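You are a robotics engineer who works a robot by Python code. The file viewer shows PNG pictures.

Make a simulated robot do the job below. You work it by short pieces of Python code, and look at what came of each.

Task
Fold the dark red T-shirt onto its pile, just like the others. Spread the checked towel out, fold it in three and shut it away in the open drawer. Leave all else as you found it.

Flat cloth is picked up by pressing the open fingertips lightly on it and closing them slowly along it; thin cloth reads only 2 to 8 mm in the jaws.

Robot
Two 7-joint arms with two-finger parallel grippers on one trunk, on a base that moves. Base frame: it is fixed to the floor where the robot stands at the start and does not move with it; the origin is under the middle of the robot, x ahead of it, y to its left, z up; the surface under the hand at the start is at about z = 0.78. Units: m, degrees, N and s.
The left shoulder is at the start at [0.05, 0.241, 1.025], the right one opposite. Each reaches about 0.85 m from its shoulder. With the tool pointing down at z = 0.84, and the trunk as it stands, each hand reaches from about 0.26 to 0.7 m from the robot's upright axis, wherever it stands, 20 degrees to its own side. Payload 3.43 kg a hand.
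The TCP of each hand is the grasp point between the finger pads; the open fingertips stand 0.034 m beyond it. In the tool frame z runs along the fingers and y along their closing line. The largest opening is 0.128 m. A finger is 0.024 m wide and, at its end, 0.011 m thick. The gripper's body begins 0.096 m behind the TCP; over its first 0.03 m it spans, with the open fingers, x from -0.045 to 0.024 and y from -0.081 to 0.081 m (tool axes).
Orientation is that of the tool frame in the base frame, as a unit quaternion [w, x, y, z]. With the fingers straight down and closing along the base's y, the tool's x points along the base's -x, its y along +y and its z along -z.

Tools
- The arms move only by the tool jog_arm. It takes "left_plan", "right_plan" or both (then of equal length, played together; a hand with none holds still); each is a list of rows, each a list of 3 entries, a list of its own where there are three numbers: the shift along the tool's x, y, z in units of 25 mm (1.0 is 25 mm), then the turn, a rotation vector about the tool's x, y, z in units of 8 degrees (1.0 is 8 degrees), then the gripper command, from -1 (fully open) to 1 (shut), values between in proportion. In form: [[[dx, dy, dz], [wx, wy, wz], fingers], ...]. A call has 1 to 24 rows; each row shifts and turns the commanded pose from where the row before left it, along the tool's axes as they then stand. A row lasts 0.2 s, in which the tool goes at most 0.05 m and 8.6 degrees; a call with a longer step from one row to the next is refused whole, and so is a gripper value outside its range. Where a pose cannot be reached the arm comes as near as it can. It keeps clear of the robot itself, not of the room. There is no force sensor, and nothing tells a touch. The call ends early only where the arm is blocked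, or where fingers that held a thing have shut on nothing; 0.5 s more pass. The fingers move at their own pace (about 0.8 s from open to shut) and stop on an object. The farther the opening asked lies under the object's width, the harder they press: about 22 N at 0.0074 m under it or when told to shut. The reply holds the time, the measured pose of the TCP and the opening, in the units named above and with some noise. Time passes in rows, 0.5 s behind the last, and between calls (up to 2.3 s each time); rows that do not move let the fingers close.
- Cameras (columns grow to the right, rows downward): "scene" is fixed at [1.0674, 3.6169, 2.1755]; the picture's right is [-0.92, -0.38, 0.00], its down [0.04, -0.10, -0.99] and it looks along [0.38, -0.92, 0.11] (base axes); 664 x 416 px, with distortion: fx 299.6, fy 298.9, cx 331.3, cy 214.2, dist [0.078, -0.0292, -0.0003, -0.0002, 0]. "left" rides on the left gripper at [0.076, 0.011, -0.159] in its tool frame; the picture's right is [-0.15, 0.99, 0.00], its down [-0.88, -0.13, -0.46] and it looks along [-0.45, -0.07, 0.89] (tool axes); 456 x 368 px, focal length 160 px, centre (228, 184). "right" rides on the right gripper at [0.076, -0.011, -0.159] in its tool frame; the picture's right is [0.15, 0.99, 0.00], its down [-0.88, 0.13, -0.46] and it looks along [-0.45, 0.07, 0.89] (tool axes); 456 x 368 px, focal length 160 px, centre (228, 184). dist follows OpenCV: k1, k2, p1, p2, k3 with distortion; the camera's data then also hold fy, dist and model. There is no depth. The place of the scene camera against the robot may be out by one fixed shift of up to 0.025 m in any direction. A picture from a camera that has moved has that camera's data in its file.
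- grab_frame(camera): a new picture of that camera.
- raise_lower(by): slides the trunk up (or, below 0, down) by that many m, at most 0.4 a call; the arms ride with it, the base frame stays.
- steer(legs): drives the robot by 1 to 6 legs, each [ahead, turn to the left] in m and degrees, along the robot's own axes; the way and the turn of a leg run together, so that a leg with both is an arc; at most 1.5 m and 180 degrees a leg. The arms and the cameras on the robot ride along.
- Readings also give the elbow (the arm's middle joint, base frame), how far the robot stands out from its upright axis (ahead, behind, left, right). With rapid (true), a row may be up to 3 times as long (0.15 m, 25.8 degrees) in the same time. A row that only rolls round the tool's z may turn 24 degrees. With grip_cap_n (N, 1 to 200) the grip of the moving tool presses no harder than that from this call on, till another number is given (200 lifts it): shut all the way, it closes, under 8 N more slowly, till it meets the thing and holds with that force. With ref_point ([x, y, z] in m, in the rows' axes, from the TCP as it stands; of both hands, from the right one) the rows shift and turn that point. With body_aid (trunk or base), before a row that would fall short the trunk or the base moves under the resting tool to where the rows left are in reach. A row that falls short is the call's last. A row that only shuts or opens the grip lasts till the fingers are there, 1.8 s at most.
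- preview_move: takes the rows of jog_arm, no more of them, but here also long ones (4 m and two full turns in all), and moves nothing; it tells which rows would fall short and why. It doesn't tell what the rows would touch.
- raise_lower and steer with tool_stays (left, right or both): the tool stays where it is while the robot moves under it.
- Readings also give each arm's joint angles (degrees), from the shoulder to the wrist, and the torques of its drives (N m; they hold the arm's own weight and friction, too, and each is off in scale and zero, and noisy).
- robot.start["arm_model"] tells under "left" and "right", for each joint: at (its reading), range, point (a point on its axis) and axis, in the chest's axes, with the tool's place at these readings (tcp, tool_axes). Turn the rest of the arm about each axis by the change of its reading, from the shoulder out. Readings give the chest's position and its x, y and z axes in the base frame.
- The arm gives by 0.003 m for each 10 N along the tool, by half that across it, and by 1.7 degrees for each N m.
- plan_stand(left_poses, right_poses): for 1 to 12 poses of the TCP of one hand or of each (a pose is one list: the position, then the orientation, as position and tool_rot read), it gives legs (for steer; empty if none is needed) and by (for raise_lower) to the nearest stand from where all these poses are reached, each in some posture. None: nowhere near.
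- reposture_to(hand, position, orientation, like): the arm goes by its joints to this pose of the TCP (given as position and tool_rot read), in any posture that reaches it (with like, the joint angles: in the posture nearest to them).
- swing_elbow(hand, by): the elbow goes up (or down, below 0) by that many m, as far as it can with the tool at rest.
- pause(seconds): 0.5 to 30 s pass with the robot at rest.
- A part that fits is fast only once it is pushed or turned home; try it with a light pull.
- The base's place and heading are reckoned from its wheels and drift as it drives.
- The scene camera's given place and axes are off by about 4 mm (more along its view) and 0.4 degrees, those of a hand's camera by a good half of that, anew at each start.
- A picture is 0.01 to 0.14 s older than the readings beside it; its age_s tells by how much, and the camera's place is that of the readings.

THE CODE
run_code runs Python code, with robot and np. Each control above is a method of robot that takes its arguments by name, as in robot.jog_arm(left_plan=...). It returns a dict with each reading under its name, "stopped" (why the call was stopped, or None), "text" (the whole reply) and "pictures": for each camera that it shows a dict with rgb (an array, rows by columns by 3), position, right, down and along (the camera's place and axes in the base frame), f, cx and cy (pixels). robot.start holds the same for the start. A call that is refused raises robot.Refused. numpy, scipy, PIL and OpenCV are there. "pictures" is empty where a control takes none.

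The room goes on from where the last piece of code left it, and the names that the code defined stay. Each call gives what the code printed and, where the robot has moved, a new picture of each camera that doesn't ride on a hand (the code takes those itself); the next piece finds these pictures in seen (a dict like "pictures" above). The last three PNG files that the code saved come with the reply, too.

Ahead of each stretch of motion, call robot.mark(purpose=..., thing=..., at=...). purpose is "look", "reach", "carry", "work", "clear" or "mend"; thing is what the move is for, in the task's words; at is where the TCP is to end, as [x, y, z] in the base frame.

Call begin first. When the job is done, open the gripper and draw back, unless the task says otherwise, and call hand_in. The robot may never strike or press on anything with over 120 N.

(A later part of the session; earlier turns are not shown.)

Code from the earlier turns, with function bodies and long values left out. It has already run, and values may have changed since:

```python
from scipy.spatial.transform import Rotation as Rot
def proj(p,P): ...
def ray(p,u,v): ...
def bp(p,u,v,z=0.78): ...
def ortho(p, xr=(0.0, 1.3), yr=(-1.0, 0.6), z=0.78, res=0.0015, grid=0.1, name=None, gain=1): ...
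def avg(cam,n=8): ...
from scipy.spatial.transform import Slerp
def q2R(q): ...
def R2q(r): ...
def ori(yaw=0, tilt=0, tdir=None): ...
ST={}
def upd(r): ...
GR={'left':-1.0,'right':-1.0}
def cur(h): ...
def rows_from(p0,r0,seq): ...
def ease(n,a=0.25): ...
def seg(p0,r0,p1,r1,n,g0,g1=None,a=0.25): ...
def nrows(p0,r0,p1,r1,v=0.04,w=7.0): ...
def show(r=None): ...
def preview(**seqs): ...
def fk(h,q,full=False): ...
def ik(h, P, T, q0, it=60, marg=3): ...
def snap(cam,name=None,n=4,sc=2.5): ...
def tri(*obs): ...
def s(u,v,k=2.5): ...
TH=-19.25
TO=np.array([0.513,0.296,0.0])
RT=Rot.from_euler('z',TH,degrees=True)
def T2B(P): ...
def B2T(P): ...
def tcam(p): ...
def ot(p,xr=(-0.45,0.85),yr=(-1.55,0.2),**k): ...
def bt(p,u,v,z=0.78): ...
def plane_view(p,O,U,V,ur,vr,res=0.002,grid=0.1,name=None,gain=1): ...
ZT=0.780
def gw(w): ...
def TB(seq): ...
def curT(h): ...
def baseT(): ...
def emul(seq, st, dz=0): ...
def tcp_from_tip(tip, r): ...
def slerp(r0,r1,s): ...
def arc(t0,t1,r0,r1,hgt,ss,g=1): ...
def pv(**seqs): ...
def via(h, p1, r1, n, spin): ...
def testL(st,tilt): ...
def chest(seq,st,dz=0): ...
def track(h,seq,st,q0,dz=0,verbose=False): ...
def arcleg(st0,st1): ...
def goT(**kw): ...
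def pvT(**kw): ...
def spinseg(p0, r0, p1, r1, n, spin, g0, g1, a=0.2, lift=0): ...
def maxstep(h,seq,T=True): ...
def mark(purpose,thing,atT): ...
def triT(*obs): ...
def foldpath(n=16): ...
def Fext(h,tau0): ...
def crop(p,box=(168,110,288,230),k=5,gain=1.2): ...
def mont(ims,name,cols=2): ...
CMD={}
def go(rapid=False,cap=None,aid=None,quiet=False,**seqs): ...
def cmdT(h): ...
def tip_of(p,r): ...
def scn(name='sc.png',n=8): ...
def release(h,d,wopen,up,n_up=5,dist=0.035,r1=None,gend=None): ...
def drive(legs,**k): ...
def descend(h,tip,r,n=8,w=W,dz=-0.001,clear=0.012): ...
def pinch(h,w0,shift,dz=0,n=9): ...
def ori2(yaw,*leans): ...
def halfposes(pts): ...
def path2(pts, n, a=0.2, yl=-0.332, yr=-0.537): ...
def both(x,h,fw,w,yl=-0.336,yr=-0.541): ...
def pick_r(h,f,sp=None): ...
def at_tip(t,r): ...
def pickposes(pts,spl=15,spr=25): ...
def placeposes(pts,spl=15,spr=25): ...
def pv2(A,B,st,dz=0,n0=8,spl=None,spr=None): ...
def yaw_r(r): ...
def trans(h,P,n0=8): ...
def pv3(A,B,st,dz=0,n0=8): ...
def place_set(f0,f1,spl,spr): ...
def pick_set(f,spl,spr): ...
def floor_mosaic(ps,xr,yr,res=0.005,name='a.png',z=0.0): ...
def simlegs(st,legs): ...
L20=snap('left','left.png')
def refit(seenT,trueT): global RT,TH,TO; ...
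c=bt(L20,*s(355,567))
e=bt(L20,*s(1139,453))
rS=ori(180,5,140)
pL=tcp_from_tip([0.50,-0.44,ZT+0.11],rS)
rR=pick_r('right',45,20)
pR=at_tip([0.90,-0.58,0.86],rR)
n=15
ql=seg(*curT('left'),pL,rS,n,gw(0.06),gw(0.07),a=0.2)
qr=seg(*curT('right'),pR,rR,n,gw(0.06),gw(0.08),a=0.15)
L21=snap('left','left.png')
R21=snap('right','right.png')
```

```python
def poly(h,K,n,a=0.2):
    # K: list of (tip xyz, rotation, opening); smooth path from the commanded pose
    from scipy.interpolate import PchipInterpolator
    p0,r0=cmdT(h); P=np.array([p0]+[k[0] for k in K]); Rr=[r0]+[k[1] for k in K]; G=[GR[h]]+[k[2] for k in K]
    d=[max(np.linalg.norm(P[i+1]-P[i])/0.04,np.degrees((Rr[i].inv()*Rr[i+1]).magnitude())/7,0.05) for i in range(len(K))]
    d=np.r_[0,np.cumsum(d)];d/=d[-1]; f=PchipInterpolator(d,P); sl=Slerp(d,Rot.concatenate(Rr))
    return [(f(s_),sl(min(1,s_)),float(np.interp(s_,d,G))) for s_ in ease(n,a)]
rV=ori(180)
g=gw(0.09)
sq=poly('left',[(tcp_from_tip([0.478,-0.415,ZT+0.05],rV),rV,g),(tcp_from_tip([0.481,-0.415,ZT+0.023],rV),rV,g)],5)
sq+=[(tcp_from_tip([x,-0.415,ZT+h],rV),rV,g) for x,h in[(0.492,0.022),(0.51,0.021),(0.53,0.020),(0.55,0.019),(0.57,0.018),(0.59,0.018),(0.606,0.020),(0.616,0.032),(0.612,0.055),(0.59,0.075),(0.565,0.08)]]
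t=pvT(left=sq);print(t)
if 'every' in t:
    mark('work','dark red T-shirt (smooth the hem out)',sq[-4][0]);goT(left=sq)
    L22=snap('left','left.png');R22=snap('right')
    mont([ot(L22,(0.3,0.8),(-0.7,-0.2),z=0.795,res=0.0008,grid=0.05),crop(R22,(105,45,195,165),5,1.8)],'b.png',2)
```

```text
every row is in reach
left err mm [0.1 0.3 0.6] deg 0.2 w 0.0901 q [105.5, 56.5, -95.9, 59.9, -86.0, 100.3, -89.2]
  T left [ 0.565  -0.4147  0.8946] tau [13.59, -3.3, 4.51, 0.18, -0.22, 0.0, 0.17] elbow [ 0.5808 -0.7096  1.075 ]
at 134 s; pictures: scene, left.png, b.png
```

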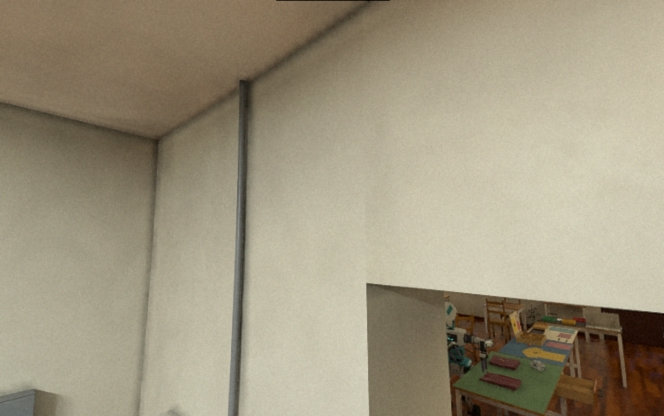

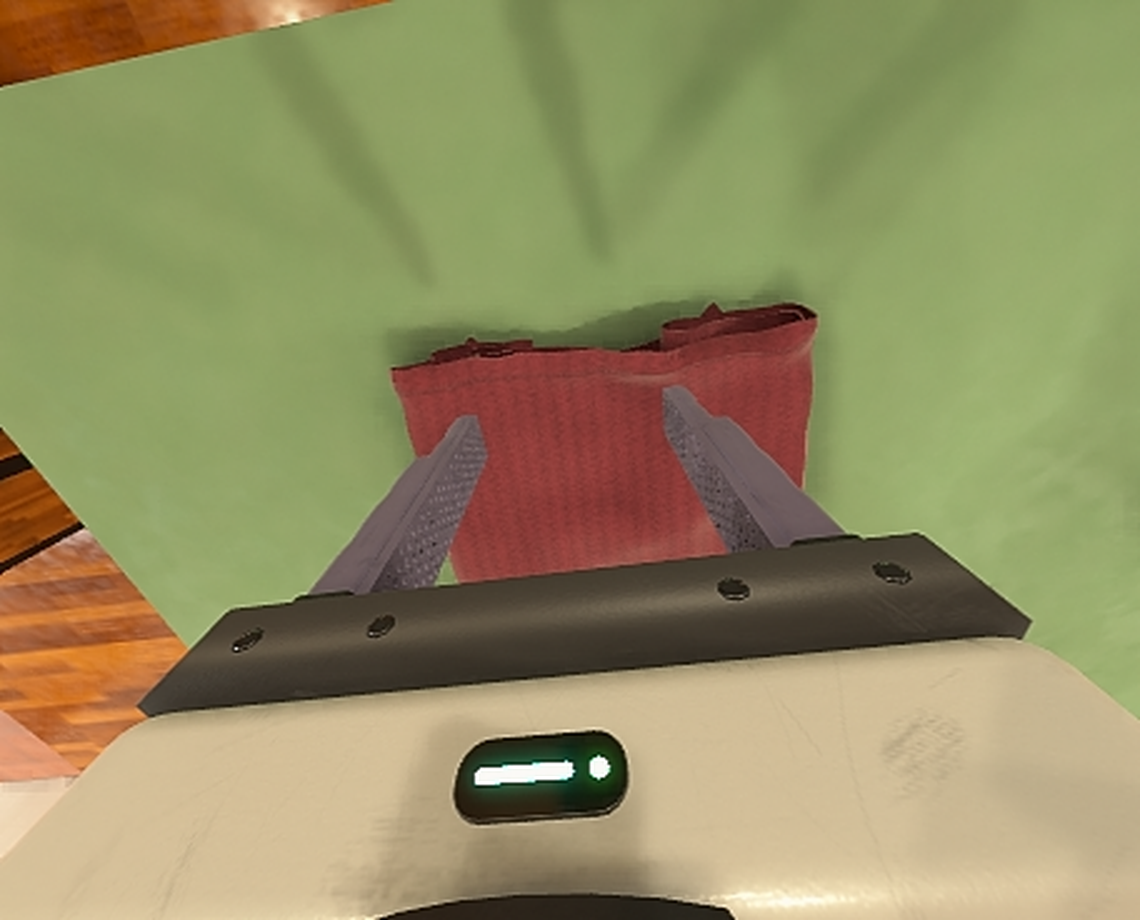

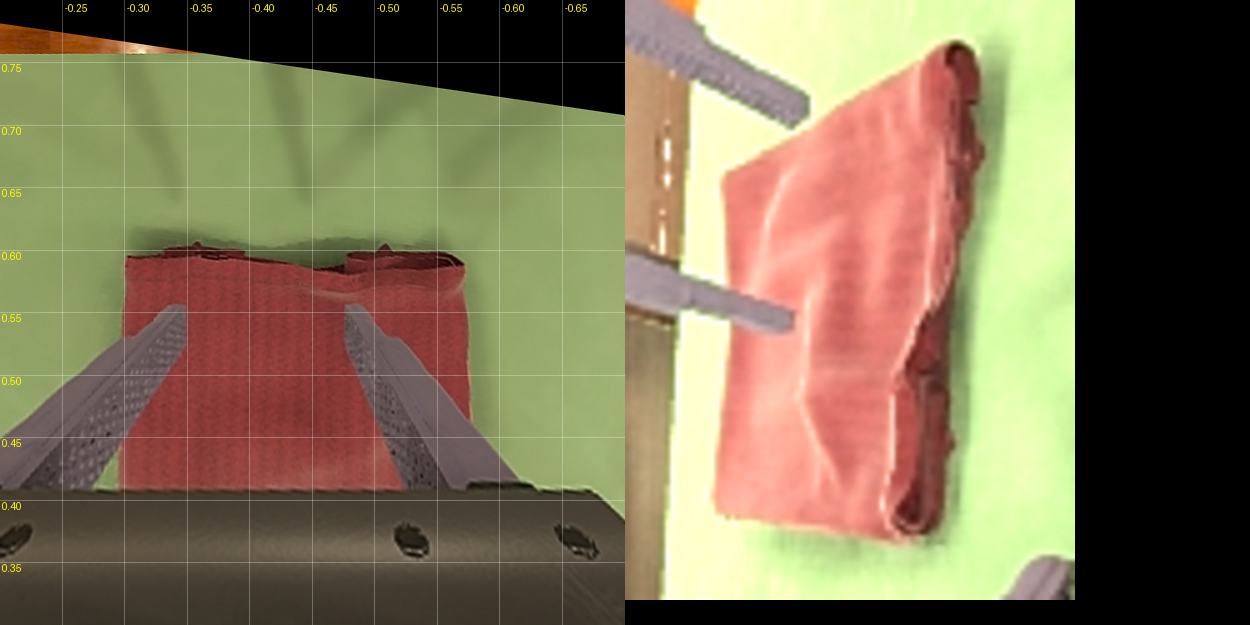

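```python
print(bt(L22,*s(0,87)),bt(L22,*s(393,0)),bt(R22,*s(563,0)),bt(R22,*s(496,550)))
CMD.clear()
sq=poly('left',[(tcp_from_tip([0.543,-0.434,ZT+0.035],rV),rV,-1),(tcp_from_tip([0.543,-0.434,ZT+0.0035],rV),rV,-1)],8,a=0.35)
mark('work','dark red T-shirt (slide it to the table edge)',tcp_from_tip([0.75,-0.434,ZT+0.005],rV))
tau=np.array(ST['left_joint torques'])
goT(left=sq); print(tip_of(*curT('left')),Fext('left',tau))
L23=snap('left');R23=snap('right')
sq=seg(*cmdT('left'),cmdT('left')[0]+[0.08,0,0],rV,6,-1,a=0.3)
goT(left=sq); L24=snap('left');R24=snap('right')
mont([crop(L23,(120,90,340,240),3),crop(L24,(120,90,340,240),3),crop(R23,(100,35,210,175),4,1.8),crop(R24,(100,35,210,175),4,1.8)],'a.png')
```

```text
[ 0.7635 -0.1434  0.78  ] [ 0.7645 -0.3575  0.78  ] [ 0.7556 -0.248   0.78  ] [ 0.7565 -0.7106  0.78  ]
left err mm [-0.2  0.   4.7] deg 0.4 w 0.1281 q [100.4, 62.8, -100.4, 65.8, -85.2, 90.5, -89.9]
  T left [ 0.5428 -0.434   0.8222] tau [7.61, -3.02, 3.17, 0.2, 0.1, -0.27, 0.15] elbow [ 0.5625 -0.7347  1.051 ]
[ 0.5428 -0.4338  0.7882] [-1.6498  0.5663 11.7851]
left err mm [-1.8  1.2  4.5] deg 0.7 w 0.1281 q [100.1, 61.8, -99.0, 79.4, -85.8, 90.5, -75.0]
  T left [ 0.6208 -0.4335  0.822 ] tau [7.3, -2.8, 3.6, 1.26, 0.94, -0.29, 0.12] elbow [ 0.5652 -0.7305  1.051 ]
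at 138 s; pictures: scene, a.png
```

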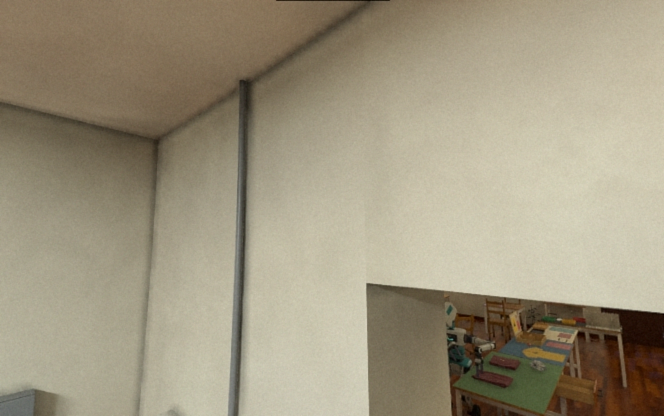

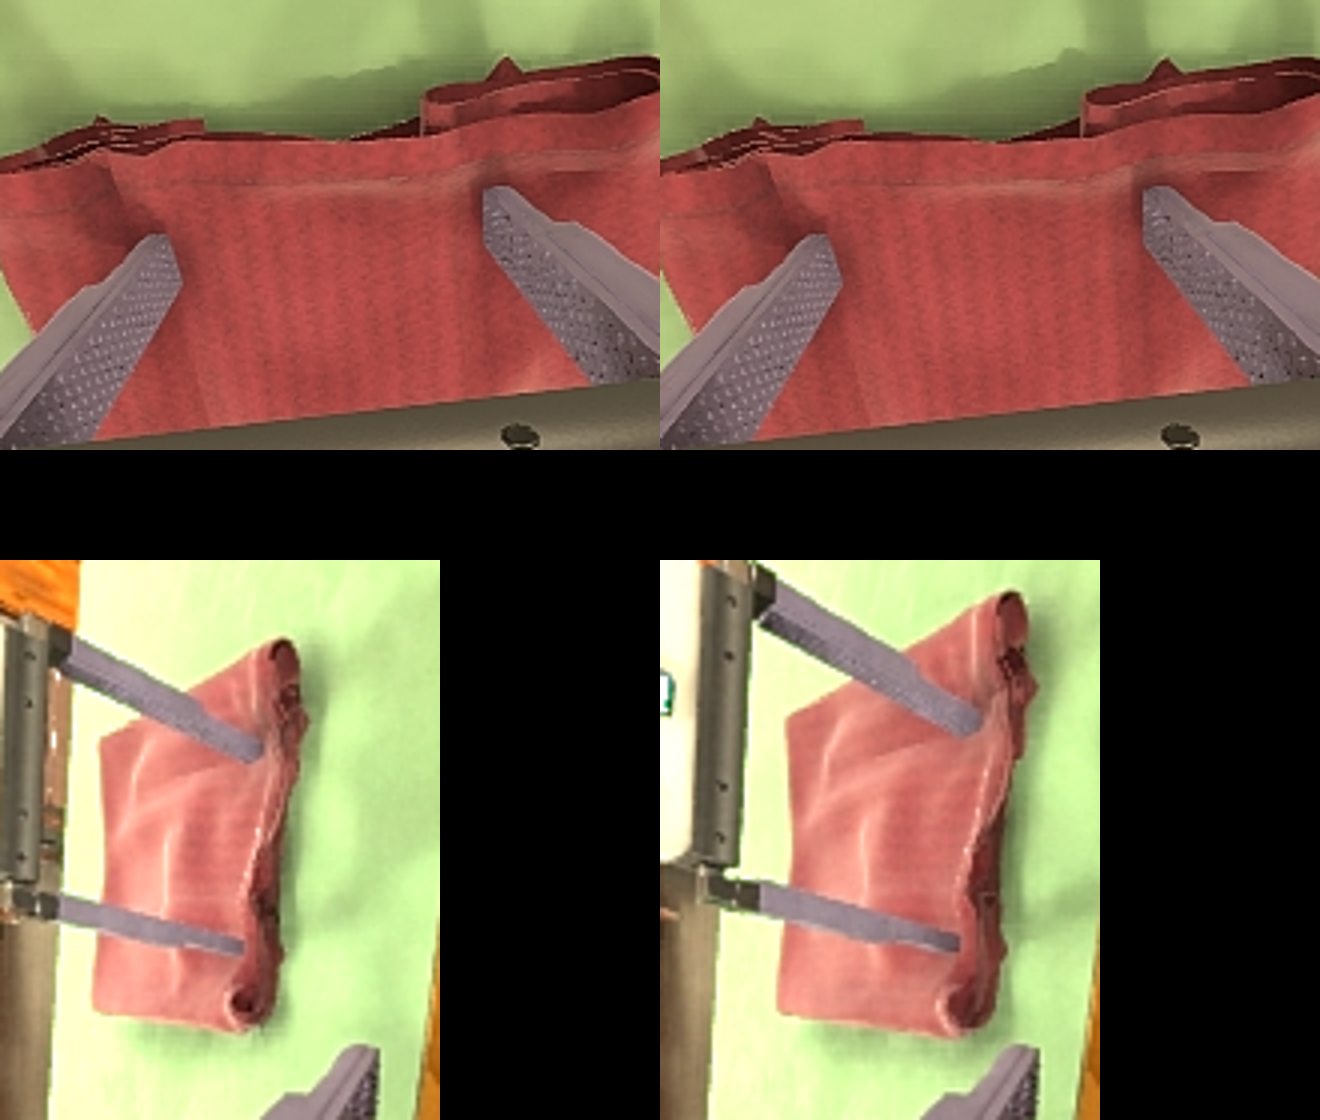

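```python
p,r=cmdT('left')
sq=seg(p,r,[0.756,p[1],p[2]+0.001],rV,8,-1,a=0.3)
sq+=seg(sq[-1][0],rV,sq[-1][0]+[0,0.005,0.07],rV,4,-1,gw(0.11),a=0.3)
t=pvT(left=sq);print(t)
if 'every' in t:
    goT(left=sq); L25=snap('left','left.png');R25=snap('right','right.png')
    ot(L25,(0.55,0.95),(-0.7,-0.2),z=0.79,res=0.0006,grid=0.05,name='a.png')
```

```text
every row is in reach
left err mm [ 0.  -0.2 -0.5] deg 0.4 w 0.11 q [105.6, 50.2, -95.1, 87.9, -80.6, 97.2, -54.5]
  T left [ 0.7561 -0.4291  0.888 ] tau [13.07, -2.38, 5.62, -0.76, -0.14, 0.0, 0.11] elbow [ 0.6013 -0.6847  1.082 ]
at 141 s; pictures: scene, left.png, right.png, a.png
```

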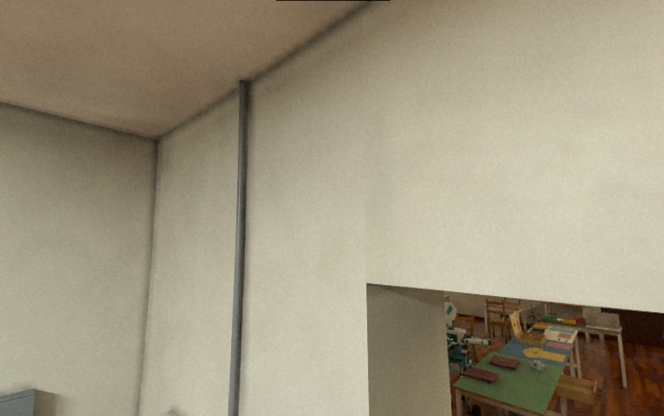

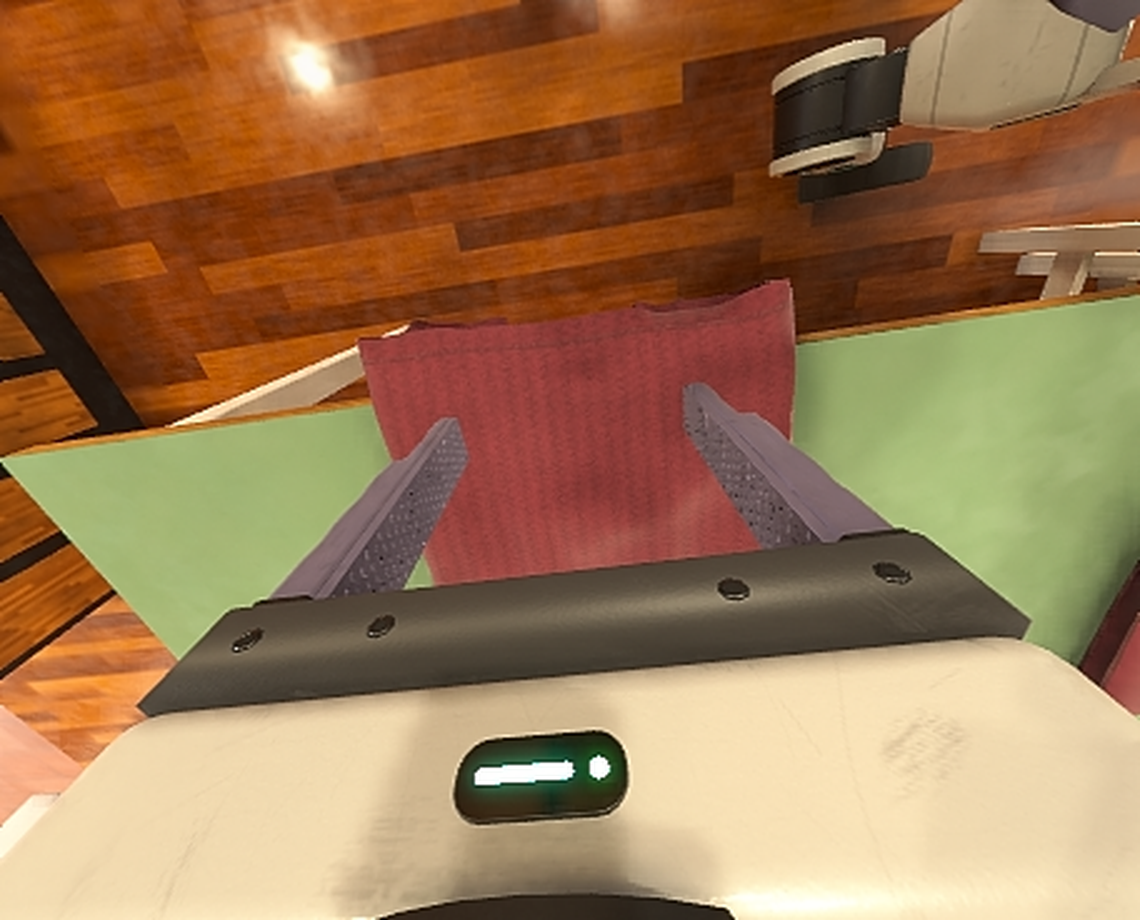

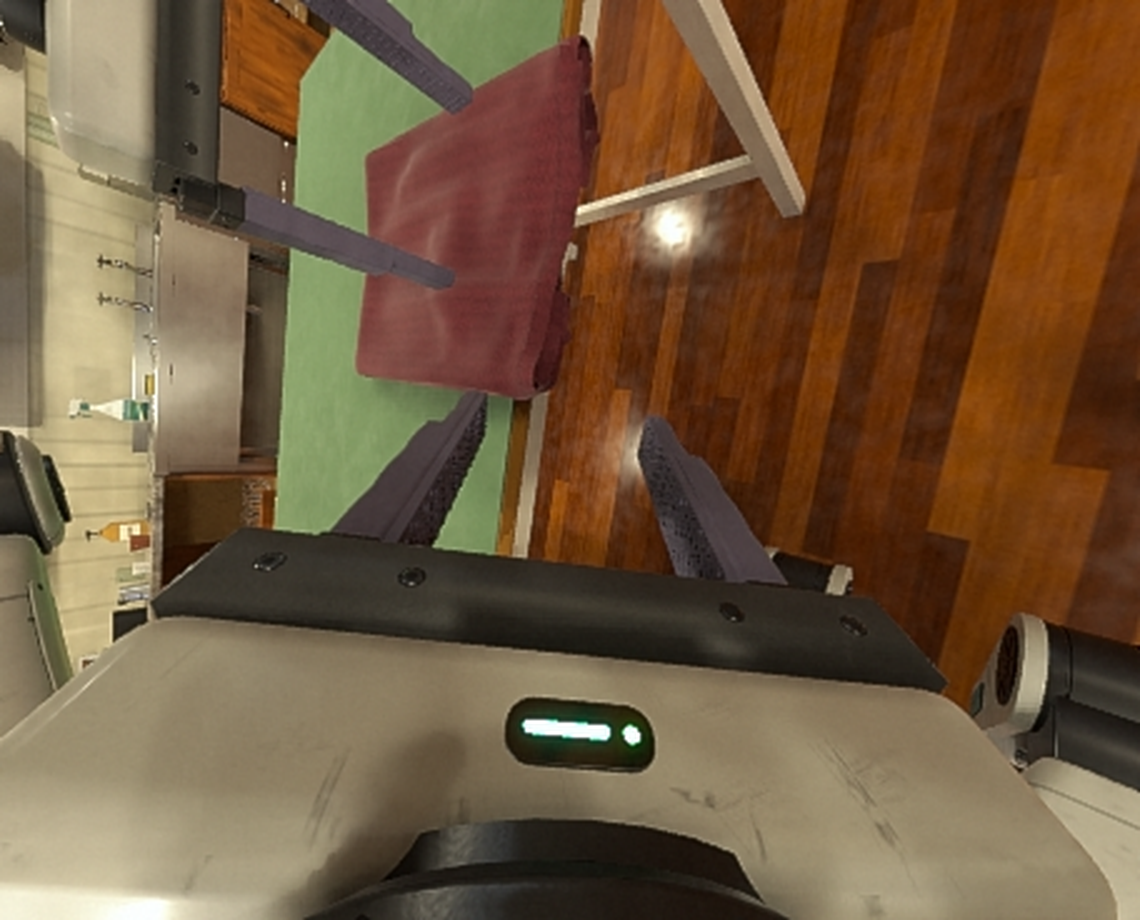

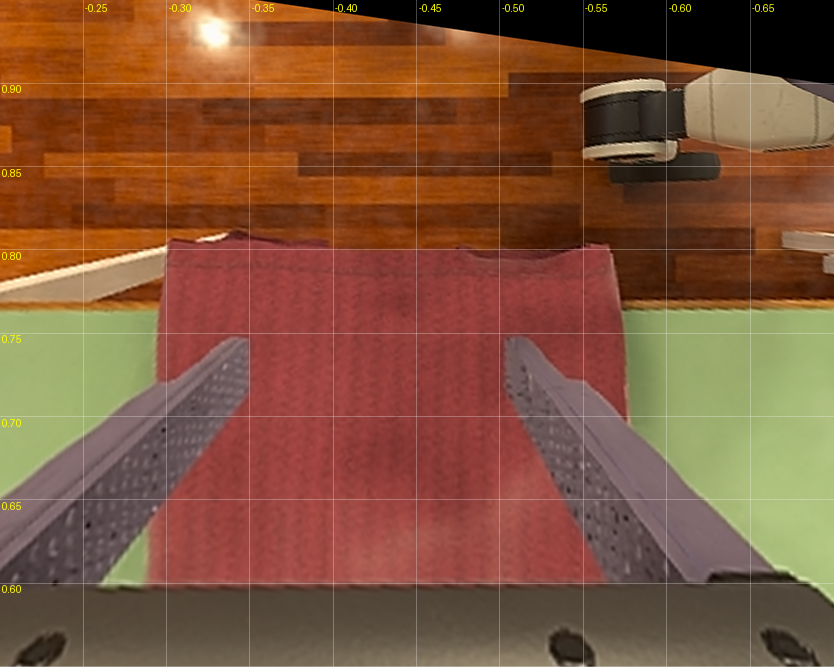

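```python
CMD.clear()
rE=pick_r('left',55,20); WE=0.11
YL,YR=-0.340,-0.532
pl=at_tip([0.835,YL,0.80],rE);pr=at_tip([0.835,YR,0.80],rE)
n=17
ql=poly('left',[(at_tip([0.81,-0.37,0.865],slerp(rV,rE,0.5)),slerp(rV,rE,0.5),gw(WE)),(pl,rE,gw(WE))],n,a=0.12)
qr=[cmdT('right')+(GR['right'],)]*8+seg(*cmdT('right'),pr,rE,n-8,GR['right'],gw(WE))
print(maxstep('left',ql),maxstep('right',qr))
ex=[(at_tip([0.742,y,0.785],rE),rE,gw(WE)) for y in(YL,YR)];ex2=[(at_tip([0.764,y,0.79],rE),rE,1) for y in(YL,YR)];ex3=[(at_tip([0.775,y,1.0],rE),rE,1) for y in(YL,YR)]
print(pvT(left=ql+[ex[0],ex2[0],ex3[0]],right=qr+[ex[1],ex2[1],ex3[1]]))
```

```text
(np.float64(0.014974207930203584), np.float64(6.107907269436165)) (np.float64(0.013606322847715378), np.float64(1.3515378130690923))
every row is in reach
at 141 s; pictures: scene
```

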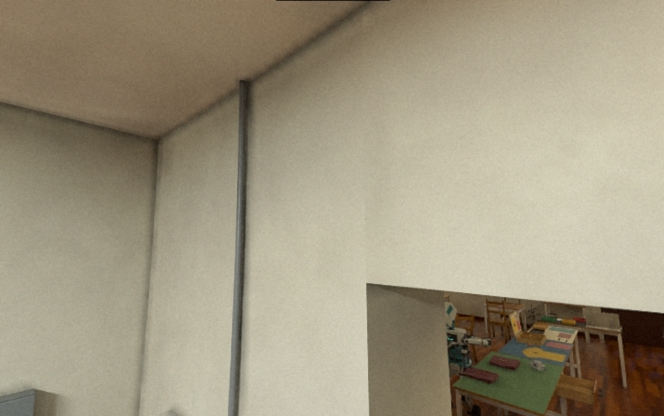

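```python
def tips(p,r,w):
    M=r.as_matrix(); return [p+0.034*M[:,2]+sg*(w/2+0.005)*M[:,1] for sg in(1,-1)]
print(min(t[2] for p,r,g in ql for t in tips(p,r,WE) if t[0]<0.83))
ql=poly('left',[(at_tip([0.81,-0.37,0.865],slerp(rV,rE,0.5)),slerp(rV,rE,0.5),gw(WE)),(pl,rE,gw(WE))],14,a=0.12)
qr=[cmdT('right')+(GR['right'],)]*6+seg(*cmdT('right'),pr,rE,8,GR['right'],gw(WE))
t=pvT(left=ql,right=qr);print(t)
if 'every' in t:
    mark('reach','dark red T-shirt (grip all layers at the collar end)',at_tip([0.764,YL,0.79],rE))
    goT(left=ql,right=qr); L26=snap('left','left.png');R26=snap('right','right.png')
```

```text
0.8386952814639049
every row is in reach
left err mm [ 0.7 -1.3 -1.1] deg 0.3 w 0.11 q [98.2, 6.5, -117.6, 78.1, -117.7, 105.9, 56.3]
right err mm [ 0.1 -0.4 -0.1] deg 0.2 w 0.1086 q [82.2, 8.9, -98.6, 113.1, -150.7, 47.2, 141.0]
  T left [ 0.8622 -0.3526  0.8172] tau [16.39, 0.62, 4.76, -1.09, -0.88, 0.59, 0.08] elbow [ 0.804  -0.5735  1.061 ]
  T right [ 0.8614 -0.544   0.8182] tau [11.51, -0.36, 6.12, 1.03, -0.65, -0.34, -0.02] elbow [ 1.3326 -0.5516  0.981 ]
at 144 s; pictures: scene, left.png, right.png
```

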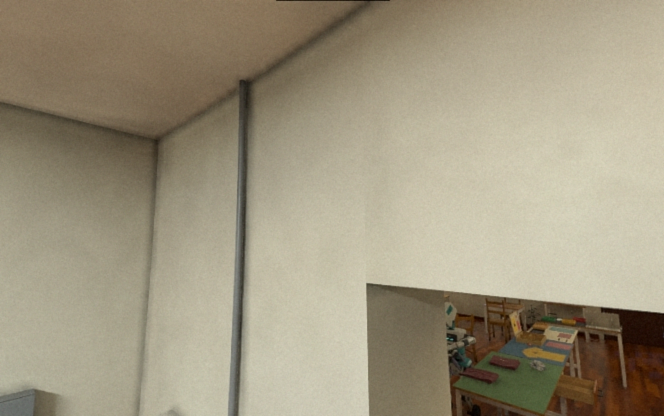

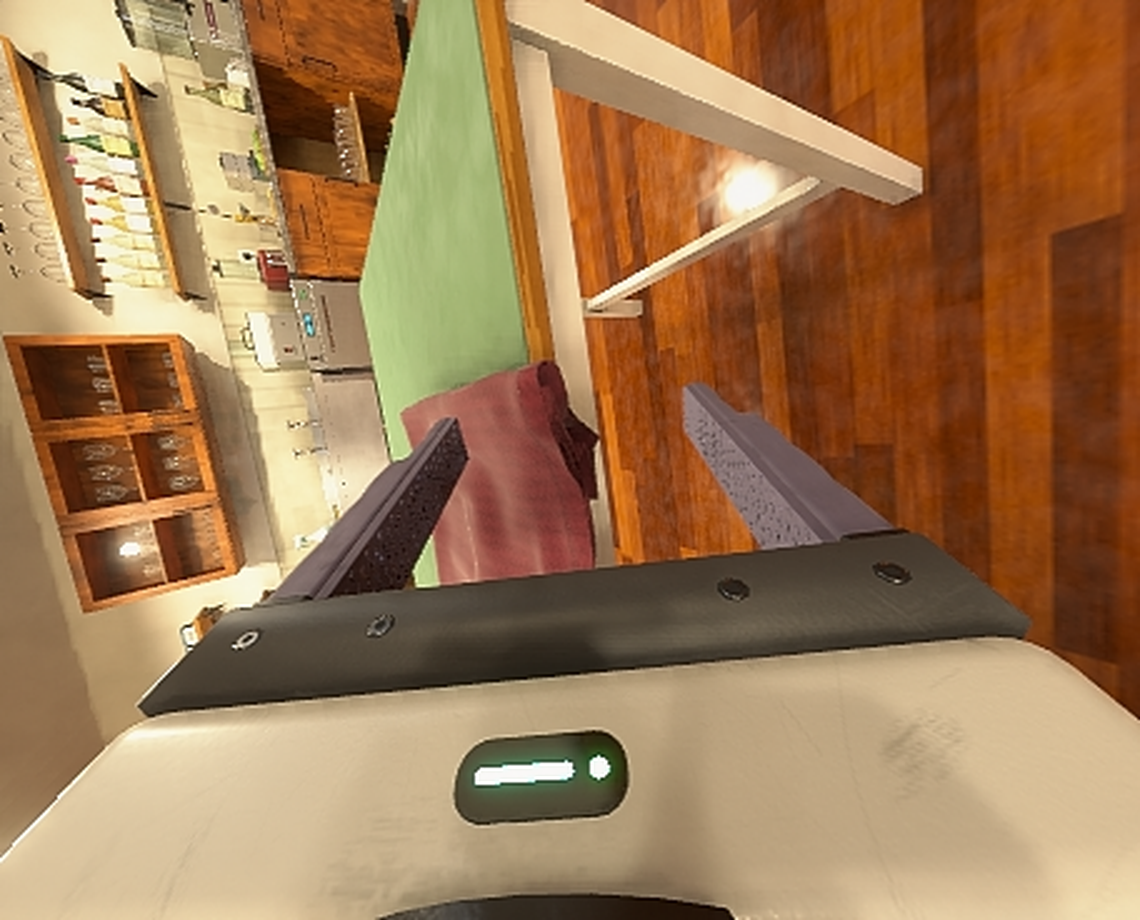

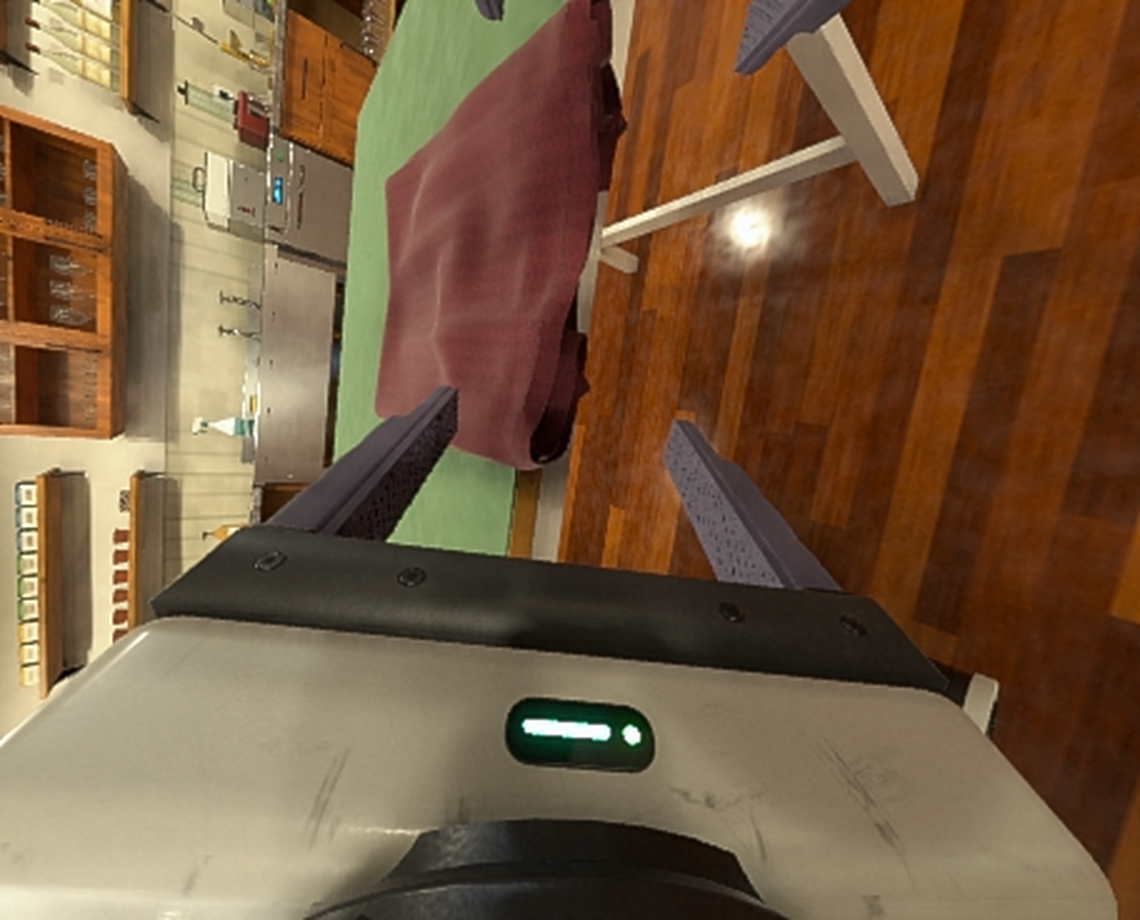

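```python
print('neck tip L',triT((L26,599,437),(R26,627,123)))
print('neck tip R',triT((R26,590,383),(R25,571,332)))
print('hem corner L',triT((L26,545,363),(L25,360,339)), 'hem corner R',triT((R26,535,462),(L25,790,281)))
print('shoulder corner L?',triT((L26,569,408),(R26,611,65)))
print('edge',bt(L26,*s(528,360)),bt(L26,*s(473,0)),bt(R26,*s(508,555)),bt(R26,*s(516,472)))
print('fold corners',triT((R26,386,181),(L26,401,412)),triT((R26,378,412),(R25,357,373)))
mont([crop(L26,(190,130,270,220),7,1.5),crop(R26,(190,110,270,200),7,1.8)],'a.png')
```

```text
neck tip L (array([ 0.8012, -0.354 ,  0.7595]), np.float64(1.6))
neck tip R (array([ 0.7913, -0.5055,  0.7549]), np.float64(0.4))
hem corner L (array([ 0.8066, -0.3052,  0.7919]), np.float64(0.4)) hem corner R (array([ 0.8031, -0.56  ,  0.7984]), np.float64(1.2))
shoulder corner L? (array([ 0.8005, -0.3331,  0.7776]), np.float64(1.1))
edge [ 0.7633 -0.2965  0.78  ] [ 0.7627 -0.075   0.78  ] [ 0.7578 -0.6356  0.78  ] [ 0.7546 -0.5745  0.78  ]
fold corners (array([ 0.4795, -0.3051,  0.8213]), np.float64(0.4)) (array([ 0.4605, -0.5607,  0.8068]), np.float64(0.3))
at 144 s; pictures: a.png
```

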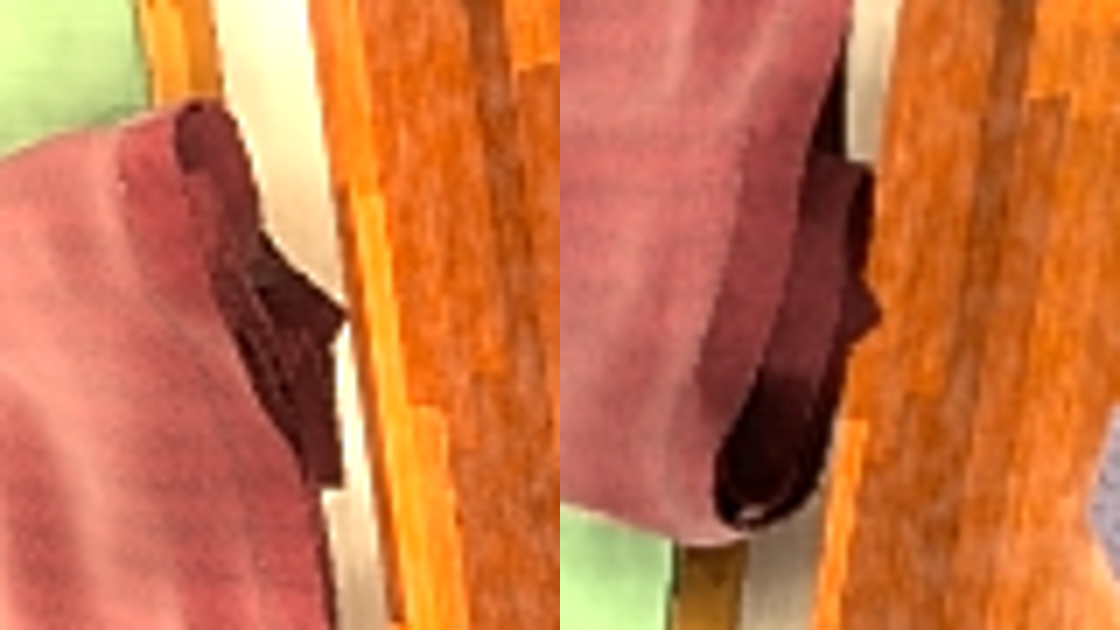

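```python
def edgegrip(h,y,Xe):
    g=gw(0.125)
    sq=poly(h,[(at_tip([0.81,y,0.775],rE),rE,g),(at_tip([Xe-0.025,y,0.772],rE),rE,g)],7,a=0.3)
    cl=[]
    ws=np.linspace(0.125,0.008,9)
    for k in range(1,9):
        wprev=ws[k-1]*0.5+ws[k]*0.5
        cl.append((at_tip([Xe+0.009-0.287*wprev,y,0.772+0.018*(k/8)],rE),rE,gw(ws[k])))
    cl+=[(at_tip([Xe+0.006,y,0.791],rE),rE,1)]*3
    return sq,cl
al,cl=edgegrip('left',YL,0.762);ar,cr=edgegrip('right',YR,0.759)
t=pvT(left=al+cl,right=ar+cr);print(t)
if 'every' in t:
    goT(left=al,right=ar); c0=[crop(snap(h),(150,100,310,230),4,1.5) for h in('left','right')]
    mont(c0,'a.png')
```

```text
every row is in reach
left err mm [-0.5 -0.6 -1.3] deg 0.6 w 0.1252 q [98.6, 20.5, -123.0, 86.3, -123.4, 98.4, 55.8]
right err mm [ 0.1  0.2 -0.6] deg 0.2 w 0.1247 q [78.1, -9.6, -99.6, 90.9, -151.1, 44.1, 139.6]
  T left [ 0.7629 -0.3523  0.789 ] tau [16.2, 0.12, 4.74, -0.88, -0.76, 0.71, 0.08] elbow [ 0.73   -0.5898  1.059 ]
  T right [ 0.7602 -0.5434  0.7897] tau [12.2, -1.69, 6.45, 1.16, -0.44, -0.39, -0.01] elbow [ 1.2336 -0.5667  0.96  ]
at 146 s; pictures: scene, a.png
```

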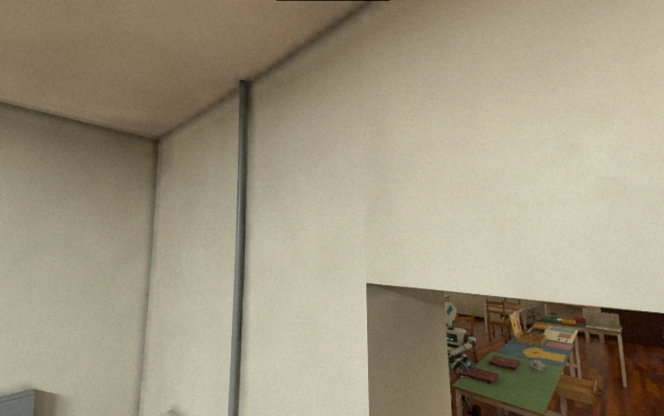

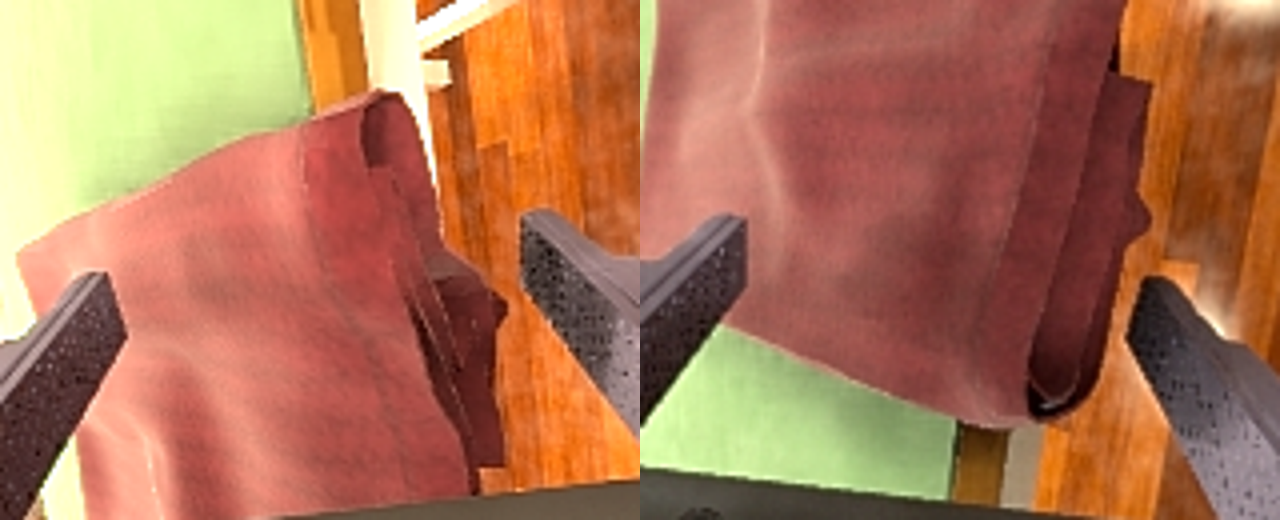

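```python
goT(left=cl,right=cr); mont([crop(snap(h),(150,100,310,230),4,1.5) for h in('left','right')],'a.png')
```

```text
left err mm [ 0.2 -0.3  1.2] deg 0.7 w 0.0084 q [99.5, 16.1, -120.9, 84.4, -121.1, 102.2, 55.6]
right err mm [ 0.5  0.4 -0.1] deg 0.2 w 0.0086 q [80.0, -3.7, -98.3, 99.0, -150.5, 46.1, 140.2]
  T left [ 0.7945 -0.3518  0.8105] tau [13.58, -0.86, 4.34, -0.75, -0.21, -0.26, 0.19] elbow [ 0.7532 -0.5832  1.066 ]
  T right [ 0.7915 -0.5431  0.8092] tau [10.94, -0.95, 5.2, 0.72, -0.38, -0.1, -0.04] elbow [ 1.2642 -0.5572  0.97  ]
at 151 s; pictures: scene, a.png
```

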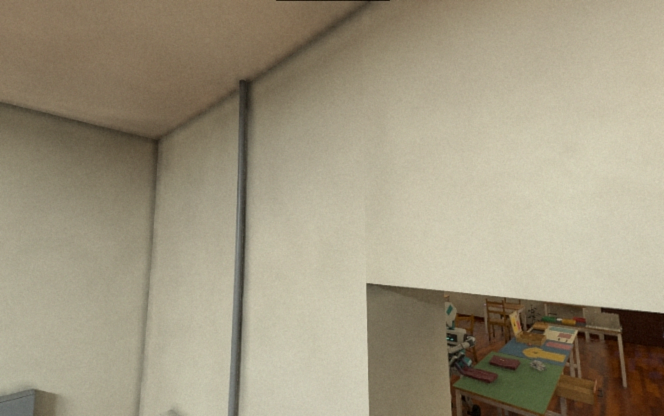

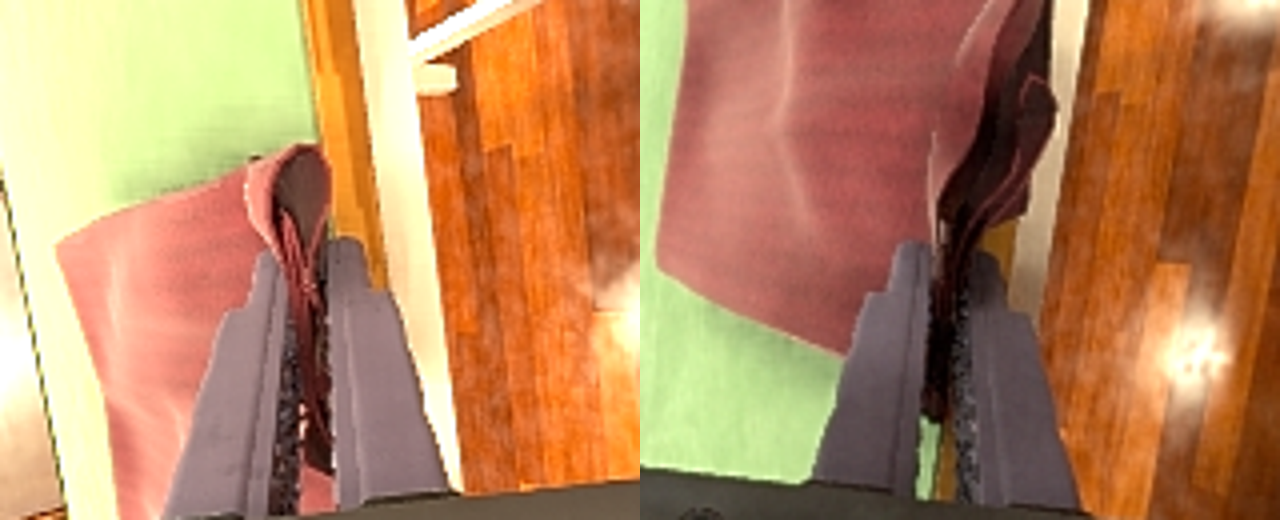

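```python
r2=pick_r('left',48,20)
ql=seg(*cmdT('left'),at_tip([0.765,YL,0.975],r2),r2,10,1,a=0.3);qr=seg(*cmdT('right'),at_tip([0.762,YR,0.975],r2),r2,10,1,a=0.3)
t=pvT(left=ql,right=qr);print(t)
if 'every' in t:
    mark('carry','dark red T-shirt (onto its pile)',[0.43,-1.2,0.87])
    goT(left=ql,right=qr); c0=[crop(snap(h),(90,40,330,230),3,1.4) for h in('left','right')]
    if min(ST['left_grip_width'],ST['right_grip_width'])>0.007:
        r=upd(robot.raise_lower(by=0.185)); CMD.clear(); show()
        L27=snap('left');R27=snap('right','right.png'); scn()
        mont(c0+[crop(p,(90,40,330,230),3,1.4) for p in(L27,R27)],'a.png')
```

```text
every row is in reach
left err mm [ 0.4  0.5 -1.4] deg 0.2 w 0.008 q [123.1, 20.6, -116.9, 84.4, -103.8, 103.2, 40.3]
right err mm [ 0.5  1.  -1.2] deg 0.2 w 0.0082 q [105.1, -7.7, -81.3, 92.3, -111.2, 58.5, 122.4]
  T left [ 0.7889 -0.351   0.995 ] tau [14.67, -0.65, 4.3, -2.89, -1.16, 0.45, 0.15] elbow [ 0.732  -0.6319  1.18  ]
  T right [ 0.7859 -0.5426  0.9952] tau [11.62, 2.56, 6.15, -1.41, -0.6, -0.72, 0.0] elbow [ 1.2437 -0.5682  1.108 ]
stopped None; clock 156.6; left_position [1.1749, -0.3143, 1.1791]; left_tool_rot [-0.419, 0.781, 0.452, -0.098]; left_grip_width 0.008; right_position [1.1039, -0.4932, 1.1785]; right_tool_rot [-0.419, 0.782, 0.452, -0.096]; right_grip_width 0.0082; robot x, y, heading [1.2457, -0.9481, 71.8]; chest position [1.2444, -0.9485, 1.2107]; stands out [0.61, 0.28, 0.4, 0.3];
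at 158 s; pictures: scene, right.png, sc.png, a.png
```

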